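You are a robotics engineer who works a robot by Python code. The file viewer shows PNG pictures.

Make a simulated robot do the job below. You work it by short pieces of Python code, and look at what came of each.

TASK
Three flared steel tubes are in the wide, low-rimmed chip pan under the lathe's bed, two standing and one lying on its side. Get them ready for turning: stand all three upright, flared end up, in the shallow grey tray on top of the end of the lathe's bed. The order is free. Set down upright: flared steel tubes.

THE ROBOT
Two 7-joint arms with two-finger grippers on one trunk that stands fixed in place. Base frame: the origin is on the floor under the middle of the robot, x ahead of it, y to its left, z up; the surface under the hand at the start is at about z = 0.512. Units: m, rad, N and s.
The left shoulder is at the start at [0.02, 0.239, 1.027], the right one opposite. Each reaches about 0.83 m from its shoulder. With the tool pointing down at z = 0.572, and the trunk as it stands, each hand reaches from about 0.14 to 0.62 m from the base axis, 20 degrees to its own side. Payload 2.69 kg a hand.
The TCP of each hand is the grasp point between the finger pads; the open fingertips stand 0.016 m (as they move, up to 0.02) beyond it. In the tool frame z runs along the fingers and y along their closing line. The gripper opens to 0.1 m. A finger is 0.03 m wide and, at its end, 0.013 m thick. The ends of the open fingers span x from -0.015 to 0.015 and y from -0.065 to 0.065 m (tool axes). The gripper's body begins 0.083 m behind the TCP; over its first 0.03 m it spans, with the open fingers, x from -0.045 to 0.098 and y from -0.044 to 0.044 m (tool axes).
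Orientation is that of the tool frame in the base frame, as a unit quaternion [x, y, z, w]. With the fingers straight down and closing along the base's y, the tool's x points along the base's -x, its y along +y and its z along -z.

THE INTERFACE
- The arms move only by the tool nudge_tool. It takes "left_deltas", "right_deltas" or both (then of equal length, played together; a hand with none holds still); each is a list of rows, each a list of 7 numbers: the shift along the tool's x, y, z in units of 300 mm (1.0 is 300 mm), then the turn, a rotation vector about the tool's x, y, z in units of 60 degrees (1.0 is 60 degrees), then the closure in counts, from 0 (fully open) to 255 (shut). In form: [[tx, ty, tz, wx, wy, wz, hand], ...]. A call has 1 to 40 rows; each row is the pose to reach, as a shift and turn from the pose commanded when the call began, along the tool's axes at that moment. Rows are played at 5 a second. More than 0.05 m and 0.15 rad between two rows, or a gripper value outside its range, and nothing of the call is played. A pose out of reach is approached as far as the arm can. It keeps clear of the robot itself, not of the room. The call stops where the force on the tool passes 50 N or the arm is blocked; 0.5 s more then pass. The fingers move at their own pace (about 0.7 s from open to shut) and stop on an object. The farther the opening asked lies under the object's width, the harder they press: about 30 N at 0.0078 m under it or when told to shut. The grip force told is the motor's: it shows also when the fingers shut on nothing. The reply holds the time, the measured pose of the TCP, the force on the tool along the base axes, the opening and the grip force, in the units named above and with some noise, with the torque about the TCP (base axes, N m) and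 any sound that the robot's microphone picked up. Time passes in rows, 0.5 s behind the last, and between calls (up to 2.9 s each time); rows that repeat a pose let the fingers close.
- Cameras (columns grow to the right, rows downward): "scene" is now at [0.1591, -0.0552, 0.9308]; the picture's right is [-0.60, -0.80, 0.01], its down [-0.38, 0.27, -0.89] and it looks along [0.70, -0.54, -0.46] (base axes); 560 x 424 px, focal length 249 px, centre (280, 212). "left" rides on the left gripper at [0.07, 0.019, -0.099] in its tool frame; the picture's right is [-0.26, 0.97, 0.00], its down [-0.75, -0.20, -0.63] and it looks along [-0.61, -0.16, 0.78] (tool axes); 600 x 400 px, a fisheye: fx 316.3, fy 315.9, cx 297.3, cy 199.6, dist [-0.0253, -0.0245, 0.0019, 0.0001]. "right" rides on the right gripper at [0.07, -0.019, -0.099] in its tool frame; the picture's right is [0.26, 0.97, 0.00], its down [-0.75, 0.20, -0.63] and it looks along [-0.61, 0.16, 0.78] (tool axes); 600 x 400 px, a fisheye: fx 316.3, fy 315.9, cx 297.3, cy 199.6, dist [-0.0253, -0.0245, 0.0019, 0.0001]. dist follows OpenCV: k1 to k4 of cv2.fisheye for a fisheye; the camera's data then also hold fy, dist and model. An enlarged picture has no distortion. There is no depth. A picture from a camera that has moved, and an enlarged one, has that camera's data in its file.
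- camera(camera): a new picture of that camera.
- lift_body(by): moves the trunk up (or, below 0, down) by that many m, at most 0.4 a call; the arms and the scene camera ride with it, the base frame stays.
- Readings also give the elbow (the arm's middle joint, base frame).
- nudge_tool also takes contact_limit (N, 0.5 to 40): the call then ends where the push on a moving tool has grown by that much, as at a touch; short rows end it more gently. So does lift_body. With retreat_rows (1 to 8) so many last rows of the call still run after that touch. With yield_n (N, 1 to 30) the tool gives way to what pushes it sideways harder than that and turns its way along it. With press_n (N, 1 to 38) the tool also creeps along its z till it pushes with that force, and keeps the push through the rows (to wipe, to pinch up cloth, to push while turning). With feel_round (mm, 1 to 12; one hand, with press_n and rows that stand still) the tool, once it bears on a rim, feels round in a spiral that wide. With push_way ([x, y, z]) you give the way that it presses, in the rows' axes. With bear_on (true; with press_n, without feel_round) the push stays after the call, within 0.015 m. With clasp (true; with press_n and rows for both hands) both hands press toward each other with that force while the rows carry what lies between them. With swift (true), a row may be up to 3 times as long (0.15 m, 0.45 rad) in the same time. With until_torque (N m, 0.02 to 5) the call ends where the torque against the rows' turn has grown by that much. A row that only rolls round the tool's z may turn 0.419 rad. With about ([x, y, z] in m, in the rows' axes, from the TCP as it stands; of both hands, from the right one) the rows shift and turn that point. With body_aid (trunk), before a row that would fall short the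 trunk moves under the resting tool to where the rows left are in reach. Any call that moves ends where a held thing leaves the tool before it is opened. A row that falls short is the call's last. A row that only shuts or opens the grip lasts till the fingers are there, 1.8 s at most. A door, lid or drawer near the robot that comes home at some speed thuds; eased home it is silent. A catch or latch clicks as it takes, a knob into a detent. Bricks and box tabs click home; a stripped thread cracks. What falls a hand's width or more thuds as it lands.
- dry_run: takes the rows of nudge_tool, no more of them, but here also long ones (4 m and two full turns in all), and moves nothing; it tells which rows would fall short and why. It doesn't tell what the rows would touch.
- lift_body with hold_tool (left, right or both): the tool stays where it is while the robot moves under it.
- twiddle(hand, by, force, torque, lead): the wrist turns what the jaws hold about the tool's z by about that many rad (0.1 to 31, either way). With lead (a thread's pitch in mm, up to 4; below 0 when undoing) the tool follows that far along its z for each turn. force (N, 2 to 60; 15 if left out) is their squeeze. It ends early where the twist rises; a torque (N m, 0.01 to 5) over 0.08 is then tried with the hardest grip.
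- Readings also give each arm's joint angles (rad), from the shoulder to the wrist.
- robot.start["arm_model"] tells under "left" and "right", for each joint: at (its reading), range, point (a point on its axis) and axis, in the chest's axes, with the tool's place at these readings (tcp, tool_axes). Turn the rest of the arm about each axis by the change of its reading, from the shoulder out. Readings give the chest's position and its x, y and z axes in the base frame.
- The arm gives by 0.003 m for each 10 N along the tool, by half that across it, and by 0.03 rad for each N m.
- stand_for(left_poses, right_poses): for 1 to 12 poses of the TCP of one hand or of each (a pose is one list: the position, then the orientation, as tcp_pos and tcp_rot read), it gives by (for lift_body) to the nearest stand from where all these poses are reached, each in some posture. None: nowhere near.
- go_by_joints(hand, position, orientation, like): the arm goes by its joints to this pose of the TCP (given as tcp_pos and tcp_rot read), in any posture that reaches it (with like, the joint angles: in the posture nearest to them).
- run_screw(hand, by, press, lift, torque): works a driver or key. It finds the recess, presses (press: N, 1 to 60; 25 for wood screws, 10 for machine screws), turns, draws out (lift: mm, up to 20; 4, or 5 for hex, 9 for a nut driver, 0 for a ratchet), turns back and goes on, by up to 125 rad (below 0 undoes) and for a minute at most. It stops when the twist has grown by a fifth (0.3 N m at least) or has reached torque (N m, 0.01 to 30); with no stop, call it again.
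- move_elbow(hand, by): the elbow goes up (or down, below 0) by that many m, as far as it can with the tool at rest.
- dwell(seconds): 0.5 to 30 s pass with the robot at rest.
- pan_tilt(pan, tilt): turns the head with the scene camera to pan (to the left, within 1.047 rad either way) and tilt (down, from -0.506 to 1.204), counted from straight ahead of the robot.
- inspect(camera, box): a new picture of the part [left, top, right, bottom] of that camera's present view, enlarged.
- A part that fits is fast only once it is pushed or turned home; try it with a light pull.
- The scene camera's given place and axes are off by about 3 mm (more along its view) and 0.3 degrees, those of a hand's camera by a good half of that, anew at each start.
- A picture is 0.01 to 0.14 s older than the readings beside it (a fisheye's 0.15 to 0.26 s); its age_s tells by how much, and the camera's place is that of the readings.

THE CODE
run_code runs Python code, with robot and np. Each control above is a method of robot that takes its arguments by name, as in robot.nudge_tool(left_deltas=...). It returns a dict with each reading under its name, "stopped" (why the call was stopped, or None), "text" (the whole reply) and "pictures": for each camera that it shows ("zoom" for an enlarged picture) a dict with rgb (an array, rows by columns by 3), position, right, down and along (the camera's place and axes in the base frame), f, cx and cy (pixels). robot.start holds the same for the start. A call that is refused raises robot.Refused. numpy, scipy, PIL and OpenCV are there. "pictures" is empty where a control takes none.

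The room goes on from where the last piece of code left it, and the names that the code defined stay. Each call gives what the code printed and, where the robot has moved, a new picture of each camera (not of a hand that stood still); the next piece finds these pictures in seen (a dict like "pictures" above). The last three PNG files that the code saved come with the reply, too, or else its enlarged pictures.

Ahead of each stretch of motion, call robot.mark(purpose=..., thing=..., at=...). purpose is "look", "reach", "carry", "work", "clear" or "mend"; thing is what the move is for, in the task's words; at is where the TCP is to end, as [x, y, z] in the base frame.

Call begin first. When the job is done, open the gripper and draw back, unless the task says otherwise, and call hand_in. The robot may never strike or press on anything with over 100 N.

Request:
begin()

```text
The code runs in /workdir/runs/start0.
clock: 0.0
left_tcp_pos: [0.4584, -0.0225, 1.1528]
left_tcp_rot: [0.0, 1.0, 0.001, -0.001]
left_force: [-0.2, -0.8, 0.2]
left_ft_torque: [-0.03, 0.0, 0.0]
left_gripper_width: 0.1
left_finger_force: 0.0
left_joint angles: [2.609, -0.283, 0.541, 0.775, -0.066, -1.759, 0.588]
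left_elbow: [0.1988, 0.134, 1.2794]
right_tcp_pos: [0.2959, -0.4413, 1.0529]
right_tcp_rot: [-0.001, 1.0, 0.001, -0.005]
right_force: [-0.2, 0.0, 0.0]
right_ft_torque: [-0.02, -0.02, 0.03]
right_gripper_width: 0.0997
right_finger_force: 0.0
right_joint angles: [3.0, -0.11, -0.81, 1.93, 0.199, -1.196, -0.874]
right_elbow: [0.0836, -0.2225, 1.3445]
trunk travel left (down, up): [-0.254, 0.436]
chest position: [0.0175, 0.0007, 1.0275]
chest axes: [[0.9999, 0.0002, -0.0172], [-0.0002, 1.0, 0.0001], [0.0172, -0.0001, 0.9999]]
head pan, tilt: [-0.648, 0.469]
at 0 s; pictures: scene, right, left
```

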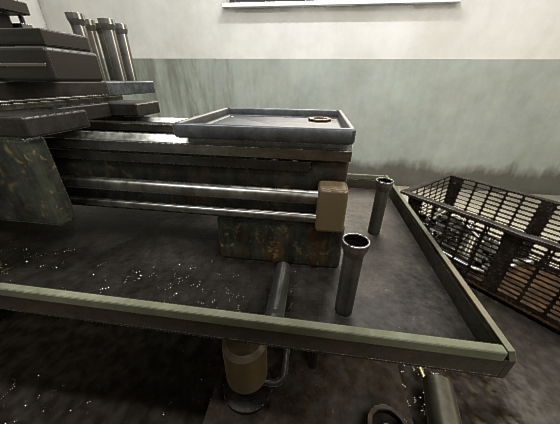

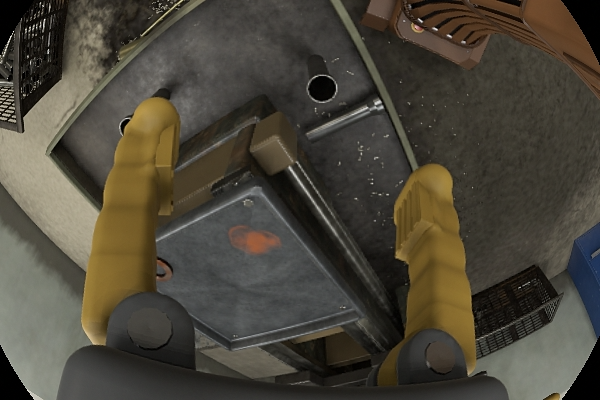

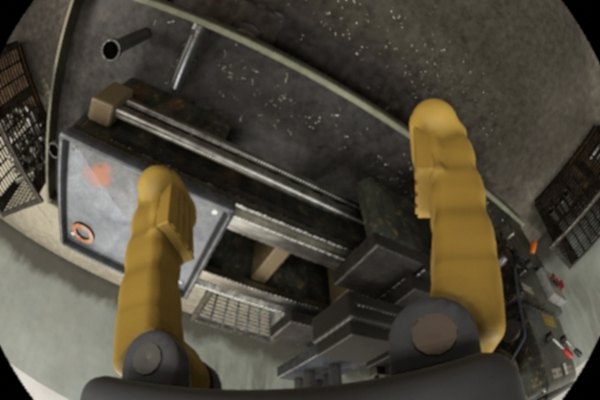

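```python
import cv2, pickle
from PIL import Image
S=robot.start
print(S.keys())
for k,p in S['pictures'].items():
    print(k,{a:(b if a!='rgb' else b.shape) for a,b in p.items()})
print(S['arm_model'])
for k,p in S['pictures'].items():
    Image.fromarray(p['rgb']).resize((p['rgb'].shape[1]*2,p['rgb'].shape[0]*2),Image.LANCZOS).save(f's_{k}.png')
```

```text
dict_keys(['stopped', 'text', 'clock', 'left_tcp_pos', 'left_tcp_rot', 'left_force', 'left_ft_torque', 'left_gripper_width', 'left_finger_force', 'left_joint angles', 'left_elbow', 'right_tcp_pos', 'right_tcp_rot', 'right_force', 'right_ft_torque', 'right_gripper_width', 'right_finger_force', 'right_joint angles', 'right_elbow', 'trunk travel left (down, up)', 'chest position', 'chest axes', 'head pan, tilt', 'pictures', 'arm_model'])
scene {'position': array([ 0.1591, -0.0552,  0.9308]), 'right': array([-0.6023, -0.7982,  0.0103]), 'down': array([-0.3765,  0.2727, -0.8854]), 'along': array([ 0.7039, -0.5371, -0.4648]), 'f': 248.7, 'cx': 280.0, 'cy': 212.0, 'age_s': 0.02, 'rgb': (424, 560, 3)}
right {'position': array([ 0.2254, -0.4605,  1.1516]), 'right': array([-0.2576,  0.9662,  0.0039]), 'down': array([0.7563, 0.1991, 0.6232]), 'along': array([ 0.6014,  0.1634, -0.7821]), 'f': 316.3, 'cx': 297.3, 'cy': 199.6, 'fy': 315.9, 'dist': array([-0.0253, -0.0245,  0.0019,  0.0001]), 'model': 'fisheye', 'age_s': 0.21, 'rgb': (400, 600, 3)}
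left {'position': array([ 0.3865, -0.004 ,  1.2507]), 'right': array([0.2582, 0.9661, 0.0018]), 'down': array([ 0.7505, -0.2017,  0.6293]), 'along': array([ 0.6083, -0.1611, -0.7772]), 'f': 316.3, 'cx': 297.3, 'cy': 199.6, 'fy': 315.9, 'dist': array([-0.0253, -0.0245,  0.0019,  0.0001]), 'model': 'fisheye', 'age_s': 0.223, 'rgb': (400, 600, 3)}
{'left': {'at': [2.60874, -0.28274, 0.54035, 0.77493, -0.06667, -1.75912, 0.58835], 'range': [[-1.15192, 2.96706], [-0.40143, 2.56563], [-2.56563, 2.56563], [0.03491, 2.51327], [-2.86234, 2.86234], [-2.00713, 2.00713], [-3.00197, 3.00197]], 'point': [[0.0023, 0.1699, 0.0004], [0.0023, 0.2389, 0.0004], [0.0481, 0.2119, 0.0812], [0.175, 0.1343, 0.2536], [0.2477, 0.0871, 0.3028], [0.4118, -0.0232, 0.346], [0.4136, -0.0231, 0.2911]], 'axis': [[0.0, -1.0, 0.0001], [-0.87, 0.0, 0.4931], [-0.4735, 0.279, -0.8354], [0.5656, 0.8234, -0.0456], [-0.8107, 0.545, -0.2136], [-0.5542, -0.8321, -0.0196], [-0.0333, -0.0013, 0.9994]], 'slides': [False, False, False, False, False, False, False], 'tcp': [0.4186, -0.0229, 0.1411], 'tool_axes': [[-0.9994, -0.0004, -0.0333], [-0.0004, 1.0, 0.0013], [0.0333, 0.0013, -0.9994]]}, 'right': {'at': [3.0004, -0.10943, -0.81036, 1.92964, 0.19827, -1.19555, -0.87354], 'range': [[-1.15192, 2.96706], [-0.40143, 2.56563], [-2.56563, 2.56563], [0.03491, 2.51327], [-2.86234, 2.86234], [-2.00713, 2.00713], [-3.00197, 3.00197]], 'point': [[0.0023, -0.1697, 0.0005], [0.0023, -0.2387, 0.0005], [0.0142, -0.2282, 0.0959], [0.0625, -0.2248, 0.3183], [0.1308, -0.2971, 0.312], [0.2535, -0.4414, 0.2406], [0.2549, -0.4413, 0.1856]], 'axis': [[0.0, -1.0, 0.0001], [0.9923, 0.0, -0.1236], [0.1229, 0.1093, 0.9864], [0.7097, 0.6851, -0.1644], [0.6064, -0.7128, -0.3526], [-0.7665, -0.642, -0.0203], [0.0251, 0.0017, -0.9997]], 'slides':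 [False, False, False, False, False, False, False], 'tcp': [0.2587, -0.441, 0.0357], 'tool_axes': [[-0.9997, 0.0001, -0.0251], [0.0001, 1.0, 0.0017], [0.0251, 0.0017, -0.9997]]}}
at 0 s; pictures: s_scene.png, s_right.png, s_left.png
```

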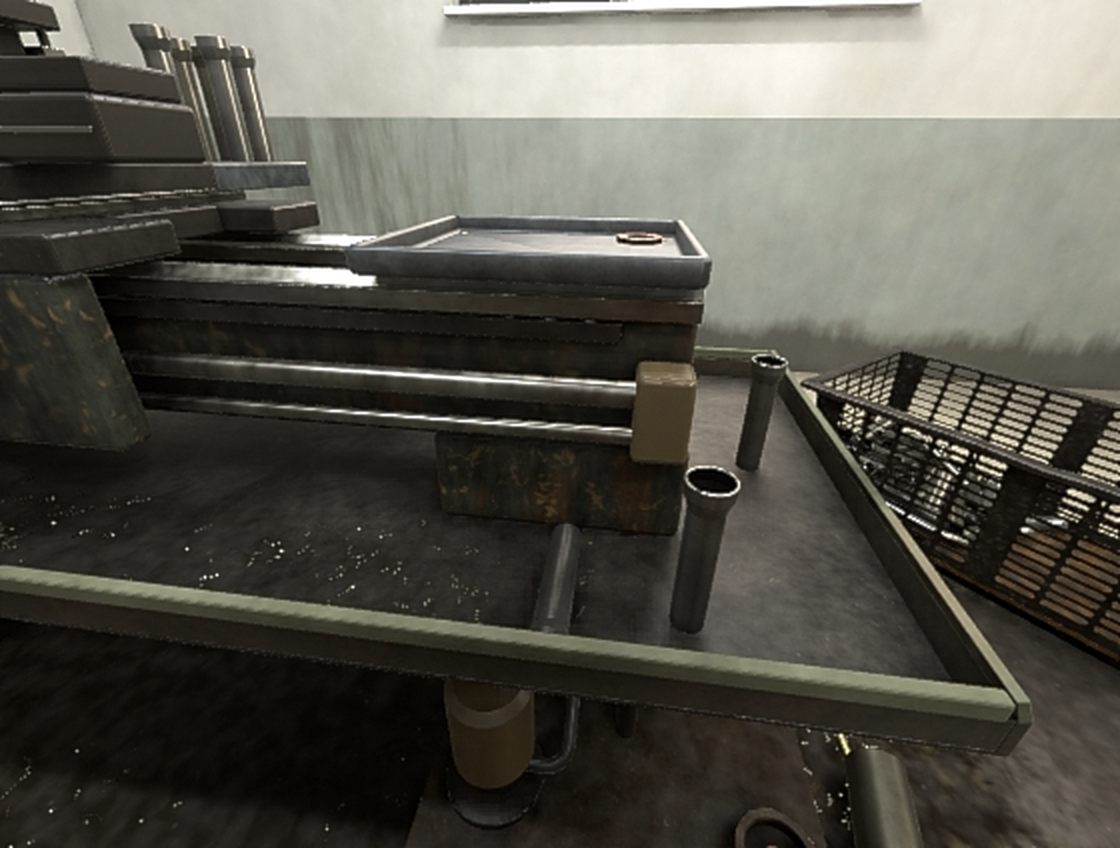

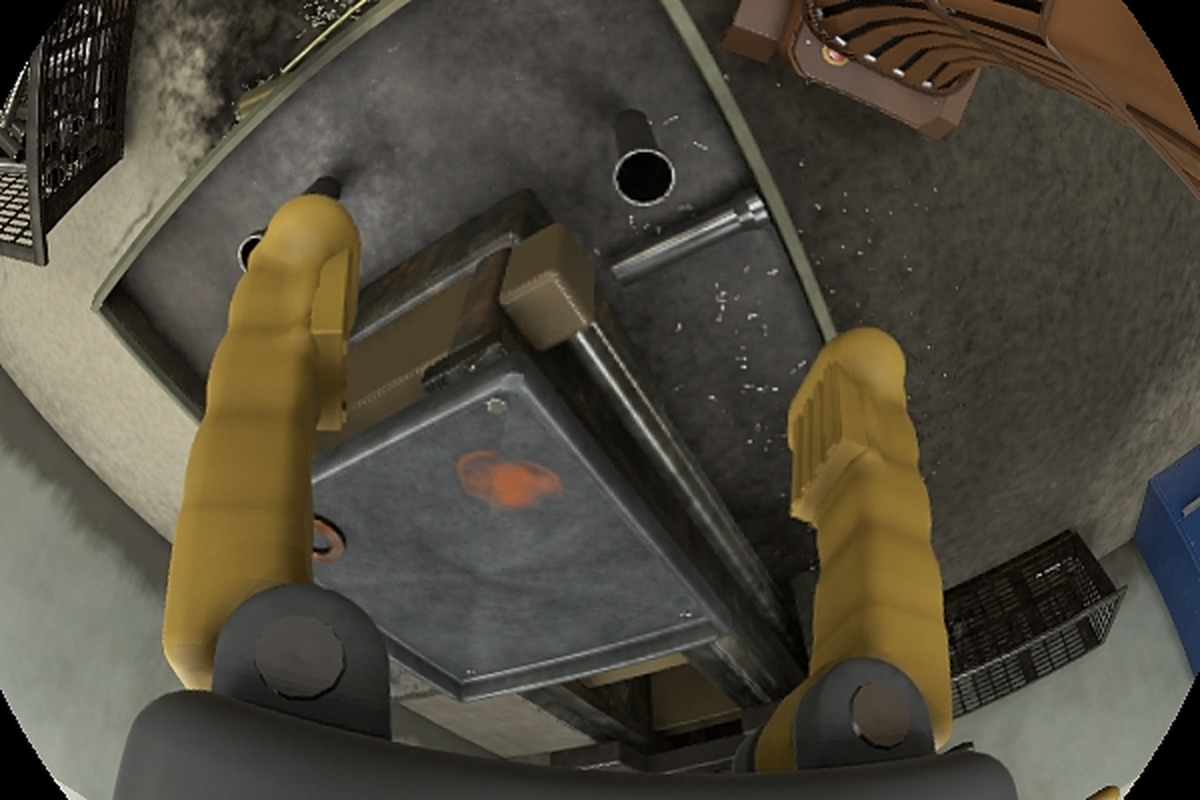

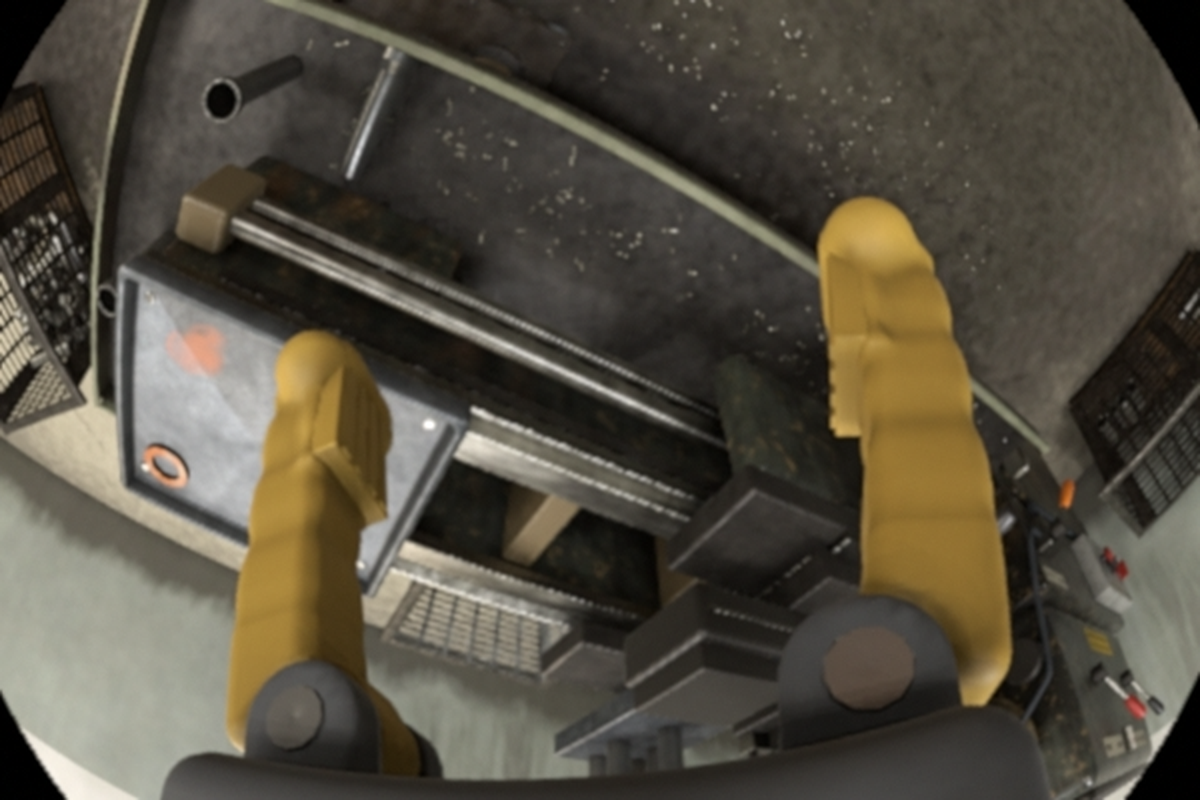

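```python
from scipy.spatial.transform import Rotation as Rot
np.set_printoptions(precision=4,suppress=True,linewidth=150)
def ray(p,u,v):
    if p.get('model')=='fisheye':
        K=np.array([[p['f'],0,p['cx']],[0,p['fy'],p['cy']],[0,0,1.]])
        xd=(u-p['cx'])/p['f']; yd=(v-p['cy'])/p['fy']
        rd=np.hypot(xd,yd); th=rd; k=p['dist']
        for _ in range(30):
            f=th*(1+k[0]*th**2+k[1]*th**4+k[2]*th**6+k[3]*th**8)-rd
            df=1+3*k[0]*th**2+5*k[1]*th**4+7*k[2]*th**6+9*k[3]*th**8
            th-=f/df
        s=np.sin(th)/max(rd,1e-9)
        c=np.array([xd*s,yd*s,np.cos(th)])
    else:
        c=np.array([(u-p['cx'])/p['f'],(v-p['cy'])/p['f'],1.])
    d=c[0]*np.array(p['right'])+c[1]*np.array(p['down'])+c[2]*np.array(p['along'])
    return np.array(p['position']),d/np.linalg.norm(d)
def proj(p,P):
    d=np.array(P)-p['position']
    c=np.array([d@p['right'],d@p['down'],d@p['along']])
    if p.get('model')=='fisheye':
        r=np.hypot(c[0],c[1]); th=np.arctan2(r,c[2]); k=p['dist']
        td=th*(1+k[0]*th**2+k[1]*th**4+k[2]*th**6+k[3]*th**8)
        return np.array([p['cx']+p['f']*td*c[0]/r,p['cy']+p['fy']*td*c[1]/r])
    return np.array([p['cx']+p['f']*c[0]/c[2],p['cy']+p['f']*c[1]/c[2]])
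def onz(p,u,v,z):
    o,d=ray(p,u,v); return o+d*(z-o[2])/d[2]
def tri(*obs):
    A=np.zeros((3,3));b=np.zeros(3);rs=[]
    for p,u,v in obs:
        o,d=ray(p,u,v);M=np.eye(3)-np.outer(d,d);A+=M;b+=M@o;rs.append((o,M))
    X=np.linalg.solve(A,b)
    return X,[round(float(np.linalg.norm(M@(X-o))),4) for o,M in rs]
P0=S['pictures']
Z={}
def zoom(name,cam,box):
    r=robot.inspect(camera=cam,box=box); p=r['pictures']['zoom']; Z[name]=p
    Image.fromarray(p['rgb']).save(name+'.png'); print(name,p['rgb'].shape,p['f'],p['cx'],p['cy'],p.get('model')); return p
zoom('a1','scene',[250,220,390,330])
zoom('a2','right',[290,40,400,150])
zoom('a3','scene',[330,150,440,250])
```

```text
a1 (424, 560, 3) 958.5 125.8 -30.8 None
a2 (600, 600, 3) 1404.8 53.5 822.6 None
a3 (424, 560, 3) 1054.4 -165.2 262.9 None
at 0 s; pictures: a1.png, a2.png, a3.png
```

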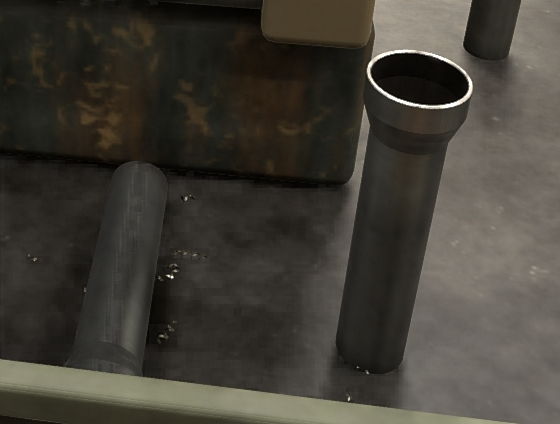

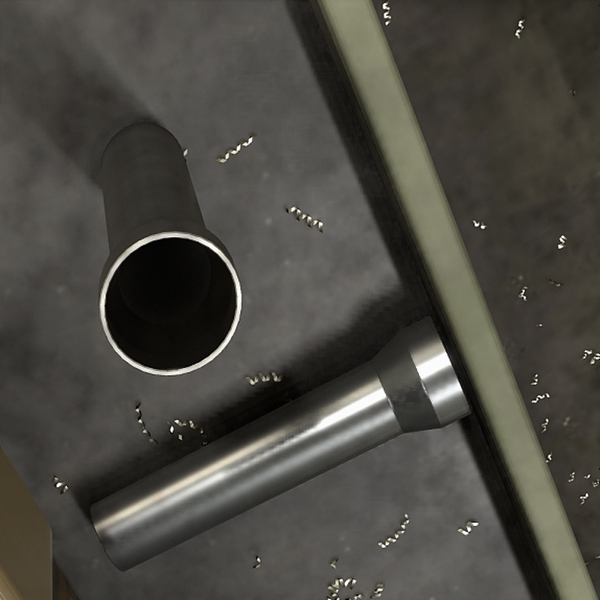

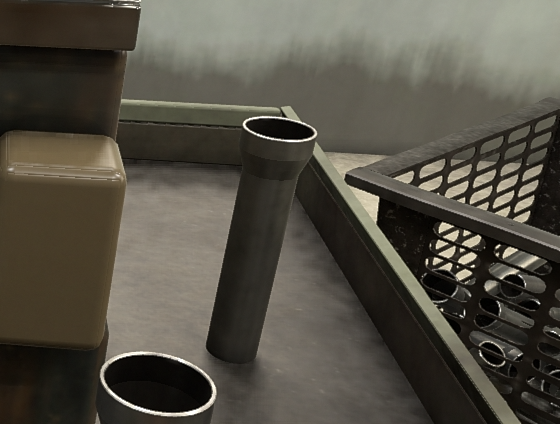

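```python
print('A top',tri((Z['a1'],419.5,79),(Z['a2'],171,303.5)))
print('A top +left',tri((Z['a1'],419.5,79),(Z['a2'],171,303.5),(P0['left'],110.5,50)))
zoom('b1','right',[90,70,190,170])
zoom('b2','scene',[160,80,370,180])
zoom('b3','left',[20,110,260,320])
```

```text
A top (array([ 0.3648, -0.3815,  0.6859]), [0.0012, 0.0012])
A top +left (array([ 0.3639, -0.3809,  0.6863]), [0.0017, 0.0012, 0.0014])
b1 (600, 600, 3) 1186.4 1021.2 677.8 None
b2 (424, 560, 3) 663.1 320.0 430.7 None
b3 (600, 600, 3) 453.1 653.4 257.9 None
at 0 s; pictures: b1.png, b2.png, b3.png
```

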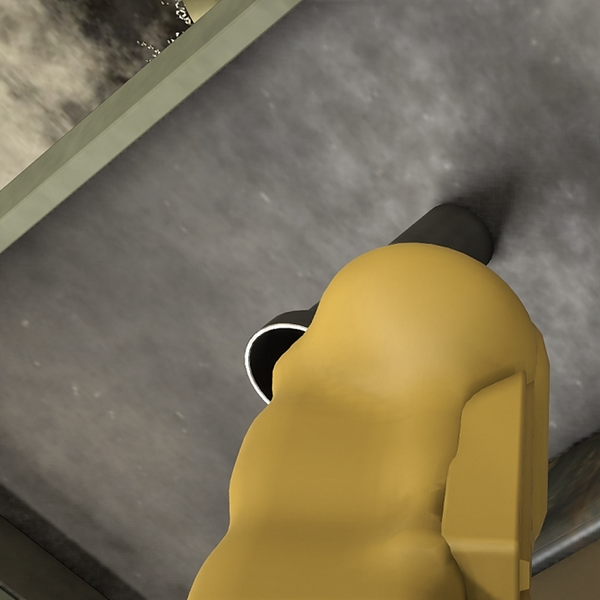

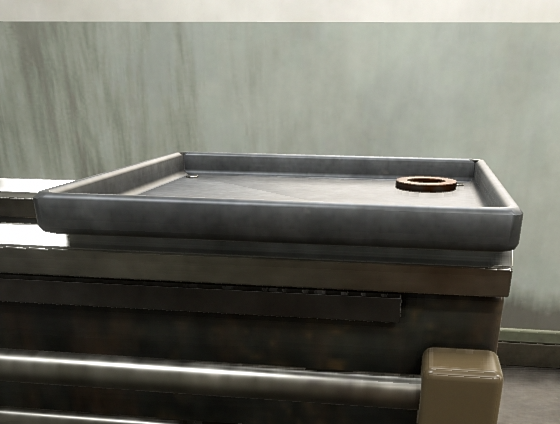

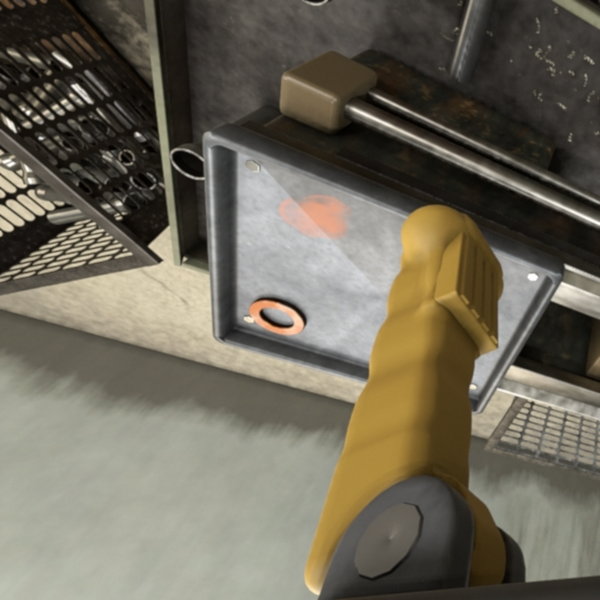

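```python
zoom('c1','right',[140,160,380,380])
zoom('c2','right',[220,80,360,220])
zoom('c3','left',[70,0,230,130])
```

```text
c1 (600, 600, 3) 630.5 405.8 110.5 None
c2 (600, 600, 3) 1258.6 332.1 515.8 None
c3 (600, 600, 3) 622.3 736.9 694.9 None
at 0 s; pictures: c1.png, c2.png, c3.png
```

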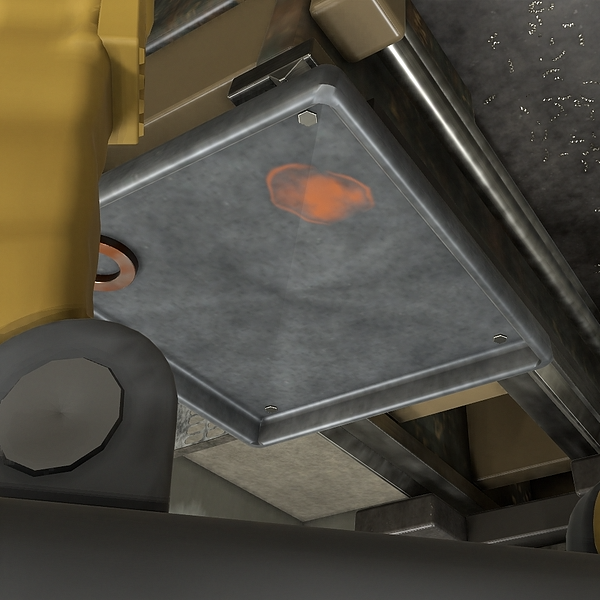

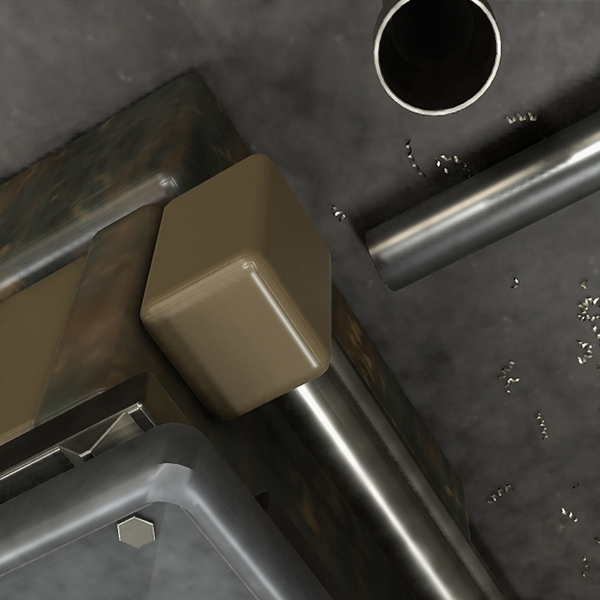

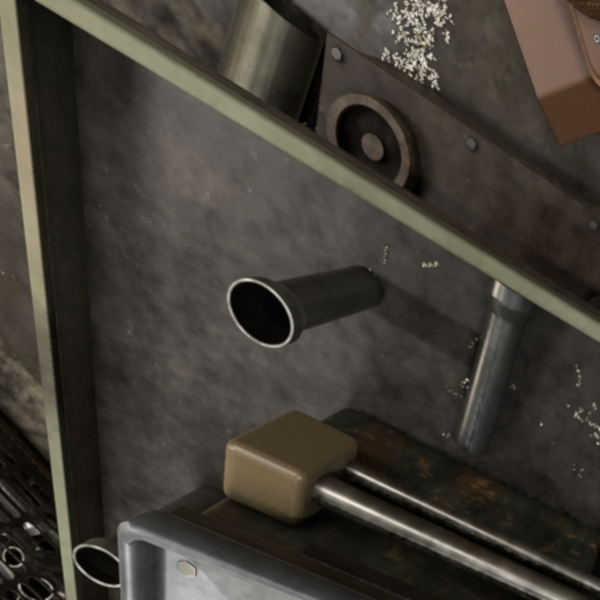

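```python
print('bolt near right',tri((Z['c1'],307,118),(Z['b3'],253,166),(Z['c2'],136,532),(Z['c3'],186,568)))
print('bolt near left',tri((Z['c1'],500,339),(Z['b3'],533,277)))
print('bolt far left',tri((Z['c1'],271,408),(Z['b3'],473,387),(Z['b2'],192,175)))
print('bolt far right',tri((Z['b2'],459,184),(Z['b3'],249,319)))
print('washer',tri((Z['b2'],426,181),(Z['b3'],277,317)))
print('rim near right',tri((Z['c1'],325,85),(Z['b3'],208,137),(Z['b2'],517,209)))
print('rim near left',tri((Z['c1'],549,361),(Z['b3'],561,270),(Z['b2'],38,194)))
print('rim far left',tri((Z['c1'],258,444),(Z['b3'],481,410),(Z['b2'],181,153)))
print('rim far right',tri((Z['b3'],217,339),(Z['b2'],480,160)))
print('A top',tri((Z['a1'],419.5,79),(Z['a2'],171,303.5),(Z['c3'],260,313)))
print('B top',tri((Z['a3'],279.5,129),(Z['b3'],192,162),(Z['c3'],103,563)))
print('chips',tri((Z['a1'],186,198),(Z['a2'],60,485),(Z['c3'],446,434)))
print('chips',tri((Z['a1'],349,398),(Z['a2'],236,150),(Z['c3'],385,255)))
print('block near-right top',tri((Z['c2'],243,266),(Z['c3'],229,448),(P0['scene'],346,191)))
```

```text
bolt near right (array([ 0.492 , -0.454 ,  0.8329]), [0.0009, 0.0008, 0.001, 0.0011])
bolt near left (array([ 0.7057, -0.2421,  0.8321]), [0.0006, 0.0006])
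bolt far left (array([ 0.8888, -0.4257,  0.8335]), [0.0024, 0.0009, 0.0027])
bolt far right (array([ 0.6732, -0.6326,  0.8354]), [0.0001, 0.0001])
washer (array([ 0.6753, -0.5845,  0.8417]), [0.0006, 0.0006])
rim near right (array([ 0.4511, -0.4474,  0.854 ]), [0.003, 0.0004, 0.003])
rim near left (array([ 0.6933, -0.1993,  0.853 ]), [0.0044, 0.006, 0.003])
rim far left (array([ 0.9265, -0.4302,  0.8525]), [0.0024, 0.0048, 0.0038])
rim far right (array([ 0.6781, -0.6687,  0.8575]), [0.0005, 0.0005])
A top (array([ 0.3637, -0.381 ,  0.6866]), [0.0019, 0.0011, 0.0015])
B top (array([ 0.5007, -0.679 ,  0.692 ]), [0.0002, 0.0001, 0.0002])
chips (array([ 0.5107, -0.377 ,  0.5157]), [0.0024, 0.0016, 0.0022])
chips (array([ 0.3472, -0.3449,  0.5162]), [0.0025, 0.0018, 0.0023])
block near-right top (array([ 0.4381, -0.4341,  0.7416]), [0.0013, 0.0022, 0.0029])
at 0 s; pictures: none, as the robot has not moved
```

```python
O=np.array([0.492,-0.454,0.]); U=np.array([0.7107,0.7035,0]); V=np.array([0.7035,-0.7107,0]); ZZ=np.array([0,0,1.])
def L(P): P=np.array(P)-O; return np.array([P@U,P@V,P[2]])
def W(u,v,z): return O+u*U+v*V+z*ZZ
zf=0.512
c_pl=onz(Z['a2'],111,538,zf+0.0175); c_fl=onz(Z['a2'],450,365,zf+0.023)
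print('C plain',c_pl,L(c_pl),'flare',c_fl,L(c_fl),np.linalg.norm(c_pl-c_fl))
for nm,pt in [('a',(91,505)),('b',(123,571))]: print(onz(Z['a2'],*pt,zf+0.0175))
for nm,pt in [('a',(429,317)),('b',(472,413))]: print(onz(Z['a2'],*pt,zf+0.023))
# pan rim: front rim top inner & outer edges in the right view and scene view for several heights
for z in (0.55,0.56,0.57,0.58,0.59):
    print(z,'right in',L(onz(Z['a2'],316,0,z))[:2],L(onz(Z['a2'],557,600,z))[:2],'out',L(onz(Z['a2'],368,0,z))[:2],L(onz(Z['a2'],597,570,z))[:2],'scene in',L(onz(Z['a1'],0,359,z))[:2],L(onz(Z['a1'],520,423,z))[:2],'left in',L(onz(Z['c3'],600,342,z))[:2],L(onz(Z['c3'],36,0,z))[:2])
print('A',L([0.3637,-0.381,0.6866]),'B',L([0.5007,-0.679,0.692]))
print('rod upper', L(tri((Z['c2'],303,388),(Z['c3'],316,489))[0]))
print('block', L([0.4381,-0.4341,0.7416]), L(tri((Z['c2'],322,372),(Z['c3'],304,478))[0]))
for z in (0.57,): print('pan corner',L(onz(P0['scene'],510,352,z)),L(onz(P0['scene'],386,176,z)),L(onz(P0['right'],48,153,z)))
```

```text
C plain [ 0.5252 -0.3491  0.5295] [ 0.0974 -0.0512  0.5295] flare [ 0.4023 -0.2279  0.535 ] [ 0.0954 -0.2238  0.535 ] 0.172699485827667
[ 0.5109 -0.3633  0.5295]
[ 0.5409 -0.3383  0.5295]
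[ 0.3851 -0.2458  0.535 ]
[ 0.4202 -0.2087  0.535 ]
0.55 right in [-0.0689 -0.227 ] [ 0.2253 -0.2281] out [-0.0593 -0.2438] [ 0.2189 -0.2497] scene in [ 0.146  -0.2081] [-0.0947 -0.2065] left in [ 0.1842 -0.2255] [-0.2739 -0.2231]
0.56 right in [-0.071  -0.2262] [ 0.2183 -0.2273] out [-0.0615 -0.2428] [ 0.212  -0.2486] scene in [ 0.1434 -0.2162] [-0.0911 -0.2147] left in [ 0.185  -0.2279] [-0.2666 -0.2255]
0.57 right in [-0.0731 -0.2255] [ 0.2113 -0.2266] out [-0.0637 -0.2418] [ 0.2051 -0.2475] scene in [ 0.1407 -0.2244] [-0.0874 -0.2228] left in [ 0.1858 -0.2303] [-0.2592 -0.228 ]
0.58 right in [-0.0752 -0.2248] [ 0.2044 -0.2258] out [-0.066  -0.2408] [ 0.1983 -0.2464] scene in [ 0.138  -0.2325] [-0.0838 -0.231 ] left in [ 0.1867 -0.2327] [-0.2519 -0.2304]
0.59 right in [-0.0772 -0.224 ] [ 0.1974 -0.2251] out [-0.0682 -0.2398] [ 0.1914 -0.2452] scene in [ 0.1353 -0.2406] [-0.0802 -0.2392] left in [ 0.1875 -0.2351] [-0.2445 -0.2329]
A [-0.0398 -0.1421  0.6866] B [-0.1521  0.166   0.692 ]
rod upper [ 0.0343 -0.0426  0.7313]
block [-0.0243 -0.0521  0.7416] [ 0.0277 -0.0544  0.7396]
pan corner [-0.2721 -0.2333  0.57  ] [-0.2692  0.5732  0.57  ] [-0.2713  0.5534  0.57  ]
at 0 s; pictures: none, as the robot has not moved
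```

```python
def circ(c,ax,r,n=48):
    ax=np.array(ax,float)/np.linalg.norm(ax); a=np.cross(ax,[0.3,0.5,0.81]); a/=np.linalg.norm(a); b=np.cross(ax,a)
    return [np.array(c)+r*(np.cos(t)*a+np.sin(t)*b) for t in np.linspace(0,2*np.pi,n)]
TL=0.174; RB=0.0175; RF=0.023
def tube_curves(bot,ax):
    ax=np.array(ax,float)/np.linalg.norm(ax); bot=np.array(bot)
    return [circ(bot,ax,RB),circ(bot+ax*(TL-0.028),ax,RB),circ(bot+ax*(TL-0.014),ax,RF),circ(bot+ax*TL,ax,RF)]
def overlay(p,curves,name=None,s=1):
    im=cv2.resize(p['rgb'],None,fx=s,fy=s,interpolation=cv2.INTER_CUBIC).copy()
    for c in curves:
        pts=np.array([(proj(p,q)+0.5)*s-0.5 for q in c])
        cv2.polylines(im,[np.round(pts*16).astype(np.int32)],False,(0,255,0),1,cv2.LINE_AA,4)
    if name: Image.fromarray(im).save(name)
    return im
print('B by z',onz(Z['a3'],279.5,129,0.686),'B bottom',onz(Z['a3'],231,350,0.512),onz(Z['b1'],461,236,0.512))
A=np.array([0.364,-0.381,0.512]); B=np.array([0.497,-0.677,0.512])
cur=tube_curves(A,ZZ)+tube_curves(B,ZZ)+tube_curves(c_pl,c_fl-c_pl)
i1=np.hstack([overlay(Z['a1'],cur),overlay(Z['a3'],cur)]); Image.fromarray(i1).save('o1.png')
i2=np.hstack([overlay(Z['a2'],cur),overlay(Z['b1'],cur),overlay(Z['c3'],cur)]); Image.fromarray(i2).save('o2.png')
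```

```text
B by z [ 0.5092 -0.6942  0.686 ] B bottom [ 0.5092 -0.6939  0.512 ] [ 0.5033 -0.6915  0.512 ]
at 0 s; pictures: o1.png, o2.png
```

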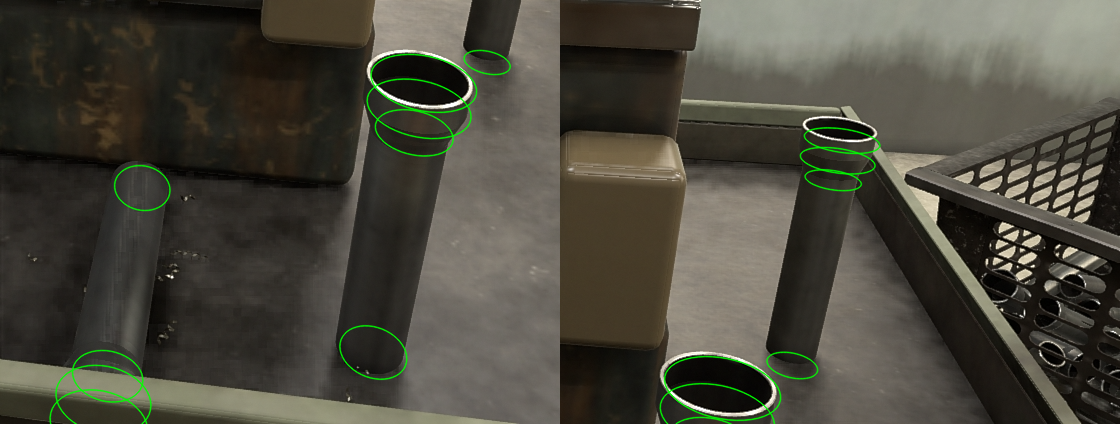

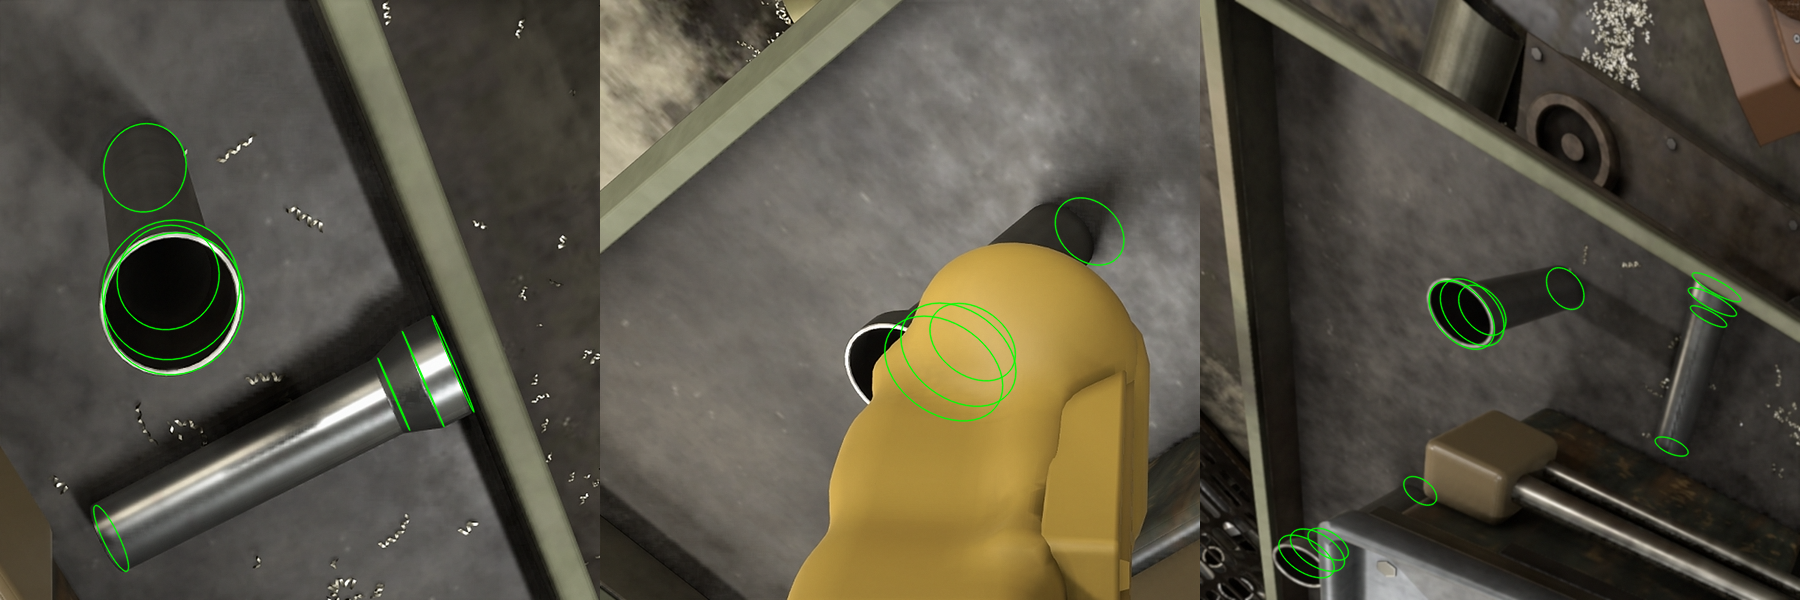

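```python
from scipy.interpolate import CubicSpline, PchipInterpolator
from scipy.spatial.transform import Slerp
B=np.array([0.505,-0.692,0.512])
AM=S['arm_model']['right']; q0=np.array(AM['at']); QR=np.array(AM['range'])
Tc=np.eye(4); Tc[:3,:3]=np.array(S['chest axes']).T; Tc[:3,3]=S['chest position']
Tx=np.eye(4); Tx[:3,:3]=Rot.from_rotvec([0,0.0172,0]).as_matrix(); Tc=Tx@Tc
def fk(q):
    T=Tc.copy(); pts=[];axs=[]
    for i in range(7):
        a=np.array(AM['axis'][i]); a/=np.linalg.norm(a); p=np.array(AM['point'][i])
        pts.append(T[:3,:3]@p+T[:3,3]); axs.append(T[:3,:3]@a)
        R=Rot.from_rotvec(a*(q[i]-q0[i])).as_matrix(); M=np.eye(4); M[:3,:3]=R; M[:3,3]=p-R@p; T=T@M
    return T[:3,:3]@np.array(AM['tcp'])+T[:3,3], Rot.from_matrix(T[:3,:3]@np.array(AM['tool_axes']).T), np.array(pts), np.array(axs)
print(fk(q0)[0],fk(q0)[1].as_quat())
def ik(q,p,R,it=30):
    q=q.copy()
    for _ in range(it):
        pp,RR,pts,axs=fk(q)
        e=np.r_[p-pp,0.3*(R*RR.inv()).as_rotvec()]
        J=np.vstack([np.cross(axs,pp-pts).T,0.3*axs.T])
        m=np.minimum(q-QR[:,0],QR[:,1]-q)
        g=np.where(m<0.3,(0.3-m)*np.sign(QR.mean(1)-q),0)*0.1
        Ji=J.T@np.linalg.inv(J@J.T+1e-4*np.eye(6))
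        q=np.clip(q+Ji@e+(np.eye(7)-Ji@J)@g,QR[:,0],QR[:,1])
    return q,np.linalg.norm(e)
def ori(head,pitch,roll=0):
    # head: azimuth of the fingers, pitch below level (deg); roll 0 = camera below / toward the robot
    h=np.radians(head);p=np.radians(pitch)
    hv=np.array([np.cos(h),np.sin(h),0]); z=hv*np.cos(p)-ZZ*np.sin(p); x=-hv*np.sin(p)-ZZ*np.cos(p)
    return Rot.from_matrix(np.c_[x,np.cross(z,x),z])*Rot.from_rotvec([0,0,np.radians(roll)])
def rows_of(p0,R0,poses):
    return [list(map(float,np.r_[R0.inv().apply(p-p0)/0.3,(R0.inv()*R).as_rotvec()/np.radians(60),g])) for p,R,g in poses]
def path(keys,vs=0.042,vr=0.13,acc=0.016,rad=0.06,end=0.004):
    # keys: (p,R,grip). Corners are rounded; speed ramps up and down.
    P=np.array([k[0] for k in keys]); Rs=Rot.concatenate([k[1] for k in keys]); G=np.array([k[2] for k in keys],float)
    seg=[max(np.linalg.norm(P[i+1]-P[i]),(Rs[i].inv()*Rs[i+1]).magnitude()*vs/vr,1e-4) for i in range(len(P)-1)]
    s=np.r_[0,np.cumsum(seg)]; N=int(s[-1]/0.001)+2; t=np.linspace(0,s[-1],N)
    X=np.c_[[np.interp(t,s,P[:,j]) for j in range(3)]].T; Q=Slerp(s,Rs)(np.clip(t,0,s[-1])).as_quat()
    for i in range(1,N):
        if Q[i]@Q[i-1]<0: Q[i]*=-1
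    Y=np.c_[X,Q]; Ys=Y.copy(); w=int(rad/0.001)
    for i in range(N):
        k=min(w,i,N-1-i)
        if k>0:
            ww=np.hanning(2*k+3)[1:-1]; Ys[i]=ww@Y[i-k:i+k+1]/ww.sum()
    X=Ys[:,:3]; Rr=Rot.from_quat(Ys[:,3:]); g=np.interp(t,s,G)
    d=np.maximum(np.linalg.norm(np.diff(X,axis=0),axis=1),(Rr[:-1].inv()*Rr[1:]).magnitude()*vs/vr); c=np.r_[0,np.cumsum(d)]
    v=np.minimum(vs,np.minimum(np.sqrt(2*acc*c+0.004**2),np.sqrt(2*acc*0.7*(c[-1]-c)+end**2)))
    T=np.r_[0,np.cumsum(d/((v[1:]+v[:-1])/2))]; n=int(np.ceil(T[-1]))
    idx=[int(round(np.interp(T[-1]*k/n,T,np.arange(N)))) for k in range(1,n+1)]; idx[-1]=N-1
    return [(X[i],Rr[i],float(round(g[i]))) for i in idx]
def sim(q,poses,every=4):
    for i,(p,R,g) in enumerate(poses):
        q,e=ik(q,p,R,10)
        if i%every==0 or i==len(poses)-1: 
            f=fk(q); print(i,'uvz',L(p).round(3),'q',q.round(2),'e',round(e,4),'elb',f[2][3].round(2),'wr',L(f[2][5]).round(2))
    return q
pc=np.array(S['right_tcp_pos']); Rc=Rot.from_quat([0,1,0,0])
GH=0.119; TZ=0.830
RA=ori(-20,45); gA=A+ZZ*GH; RBo=ori(-43,45); gB=B+ZZ*GH
sA=W(0.245,0.085,TZ+GH); sB=W(0.15,0.10,TZ+GH)
RC=ori(-45,78); gC=W(0.096,-0.140,0.531)
sC=W(0.06,0.07,TZ+0.09); RCs=ori(-10,12,180)
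seq=[(pc,Rc,0),(gA-RA.apply([0,0,0.08]),RA,0),(gA,RA,0),(gA+ZZ*0.38,RA,0),(sA+ZZ*0.05,RA,0),(sA,RA,0),(sA-RA.apply([0,0,0.1]),RA,0),(gB-RBo.apply([0,0,0.08])+ZZ*0.3,RBo,0),(gB,RBo,0),(gB+ZZ*0.38,RBo,0),(sB,ori(-25,45),0),(W(0.1,-0.17,1.0),ori(-35,60),0),(gC,RC,0),(W(0.09,-0.18,0.65),RC,0),(W(0.07,-0.18,0.8),ori(-30,50,90),0),(W(0.06,-0.1,0.98),RCs,0),(sC,RCs,0)]
q=q0.copy()
for a,b in zip(seq[:-1],seq[1:]):
    ps=path([a,b]); 
    for p,R,g in ps: q,e=ik(q,p,R,8)
    f=fk(q); print(L(b[0]).round(3),'q',q.round(2),'e',round(e,4),'elb',f[2][3].round(2))
r=robot.dry_run(right_deltas=rows_of(pc,Rc,seq[1:12])); print(r['text'])
r=robot.dry_run(right_deltas=rows_of(pc,Rc,seq[1:3]+seq[11:])); print(r['text'])
```

```text
[ 0.295  -0.4403  1.0538] [-0.      1.      0.0009 -0.0046]
[-0.064 -0.193  0.688] q [ 1.73  1.31  0.38  2.51 -0.15  1.33 -0.99] e 0.0 elb [ 0.13 -0.55  1.01]
[-0.04  -0.142  0.631] q [ 1.59  1.13  0.48  2.22 -0.12  1.18 -0.83] e 0.0 elb [ 0.19 -0.52  1.  ]
[-0.04  -0.142  1.011] q [ 2.7   1.55  1.05  2.51  1.3   1.67 -1.91] e 0.0015 elb [ 0.07 -0.56  1.05]
[0.245 0.085 0.999] q [ 2.04  0.54  1.04  1.04  1.44  0.99 -2.21] e 0.0 elb [ 0.3  -0.38  1.14]
[0.245 0.085 0.949] q [ 1.98  0.56  1.    1.11  1.36  0.92 -2.1 ] e 0.0 elb [ 0.31 -0.39  1.12]
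[0.215 0.021 1.02 ] q [ 2.21  0.67  1.    1.44  1.35  1.1  -1.98] e 0.0 elb [ 0.26 -0.42  1.17]
[-0.16   0.122  0.988] q [ 2.6   1.54  0.85  1.66  1.04  1.34 -2.29] e 0.0 elb [ 0.07 -0.56  1.05]
[-0.158  0.178  0.631] q [ 1.5   1.07  0.65  1.05  0.59  0.33 -1.2 ] e 0.0 elb [ 0.2  -0.51  0.99]
[-0.158  0.178  1.011] q [ 2.75  1.25  0.45  1.34  1.33  1.06 -2.36] e 0.0 elb [ 0.11 -0.54  1.12]
[0.15  0.1   0.949] q [ 2.23  0.71  0.66  1.37  1.4   0.82 -1.96] e 0.0 elb [ 0.26 -0.43  1.16]
[ 0.1  -0.17  1.  ] q [ 2.68  0.7   0.77  2.11  1.72  1.32 -1.41] e 0.0 elb [ 0.18 -0.43  1.25]
[ 0.096 -0.14   0.531] q [ 1.52  0.5   0.59  1.51  1.22  0.64 -1.03] e 0.0 elb [ 0.33 -0.38  0.98]
[ 0.09 -0.18  0.65] q [ 1.85  0.61  0.59  1.93  1.24  0.83 -0.93] e 0.0 elb [ 0.31 -0.41  1.08]
[ 0.07 -0.18  0.8 ] q [1.97 0.88 0.85 2.42 0.79 1.48 0.62] e 0.0 elb [ 0.25 -0.47  1.09]
[ 0.06 -0.1   0.98] q [2.05 1.45 1.07 2.51 0.19 1.25 1.58] e 0.018 elb [ 0.1  -0.55  1.04]
[0.06 0.07 0.92] q [ 1.91  1.38  1.    1.93 -0.01  0.7   1.73] e 0.0 elb [ 0.12 -0.55  1.04]
right hand would fall short: row 1, 2, 3, 11 (row 1: joint 1, 4 at its end (1 is at the shoulder); short by 0.192 m and 0.454 rad; another posture of the arm reaches the last pose; with body_aid the robot looks for a place from which the rows are in reach)
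right hand would fall short: row 1, 2, 3, 4, 5, 6, 7, 8 (row 1: joint 1, 4 at its end (1 is at the shoulder); short by 0.192 m and 0.454 rad; another posture of the arm reaches the last pose; with body_aid the robot looks for a place from which the rows are in reach)
at 0 s; pictures: scene
```

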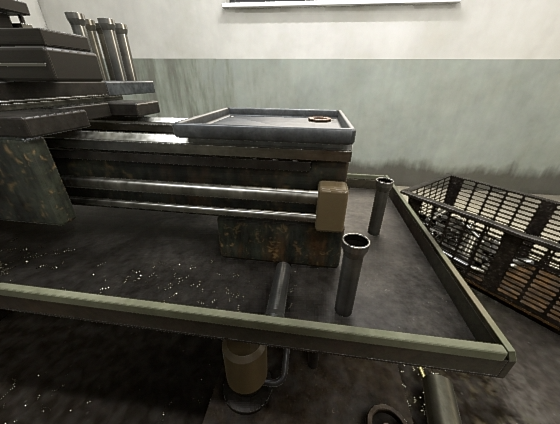

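```python
print(r.keys())
for q4 in (0.035,0.5,1,1.5,2,2.3,2.51):
    q=q0.copy(); q[3]=q4; f=fk(q); print(q4,np.linalg.norm(f[2][5]-f[2][1]).round(3))
def dry(poses,p0=None,R0=None):
    r=robot.dry_run(right_deltas=rows_of(pc if p0 is None else p0,Rc if R0 is None else R0,poses)); return r['text'].split('\nat ')[0]
for head in (0,-20,-45):
  for pitch in (90,75,60,50):
    RA=ori(head,pitch); ps=path([(pc,Rc,0),(gA-RA.apply([0,0,0.10]),RA,0),(gA,RA,0)])
    print(head,pitch,len(ps),dry(ps))
```

```text
dict_keys(['stopped', 'text', 'right hand would fall short', 'pictures'])
0.035 0.621
0.5 0.615
1 0.573
1.5 0.494
2 0.385
2.3 0.308
2.51 0.25
0 90 13 every row is in reach
0 75 13 every row is in reach
0 60 14 every row is in reach
0 50 14 right hand would fall short: row 7, 8, 9, 10 (row 7: joint 4 at its end (1 is at the shoulder); short by 0.008 m and 0.017 rad; another posture of the arm reaches the last pose; with body_aid the robot looks for a place from which the rows are in reach)
-20 90 13 every row is in reach
-20 75 13 every row is in reach
-20 60 14 right hand would fall short: row 8, 9 (row 8: joint 4 at its end (1 is at the shoulder); short by 0.01 m and 0.017 rad; another posture of the arm reaches the last pose; with body_aid the robot looks for a place from which the rows are in reach)
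-20 50 14 right hand would fall short: row 6, 7, 8, 9, 10, 11, 12 (row 6: joint 1, 4 at its end (1 is at the shoulder); short by 0.004 m and 0.017 rad; another posture of the arm reaches the last pose; with body_aid the robot looks for a place from which the rows are in reach)
-45 90 13 every row is in reach
-45 75 14 every row is in reach
-45 60 14 every row is in reach
-45 50 14 right hand would fall short: row 6, 7, 8, 9, 10, 11, 12 (row 6: joint 4 at its end (1 is at the shoulder); short by 0.007 m and 0.017 rad; another posture of the arm reaches the last pose; with body_aid the robot looks for a place from which the rows are in reach)
at 0 s; pictures: scene
```

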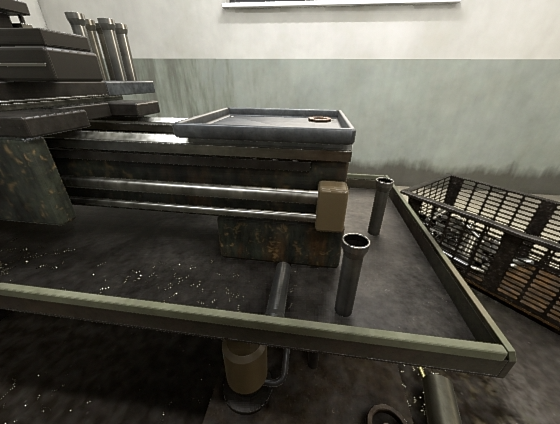

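```python
def thin(ps,n): 
    idx=np.unique(np.linspace(0,len(ps)-1,n).round().astype(int)); return [ps[i] for i in idx]
for head,pitch in ((15,50),(25,45),(20,50),(30,45),(10,55)):
    RA=ori(head,pitch); RA2=ori(0,pitch); sA=W(0.235,0.07,TZ+GH)
    p1=path([(pc,Rc,0),(gA-RA.apply([0,0,0.05])+ZZ*0.06,RA,0),(gA,RA,0)])
    p2=path([(gA,RA,0),(gA+ZZ*0.39,RA,0),(sA+ZZ*0.07,RA2,0),(sA,RA2,0)])
    print(head,pitch,len(p1),len(p2),dry(p1+p2))
```

```text
15 50 13 22 every row is in reach
25 45 13 22 every row is in reach
20 50 13 22 every row is in reach
30 45 13 22 every row is in reach
10 55 13 22 every row is in reach
at 0 s; pictures: scene
```

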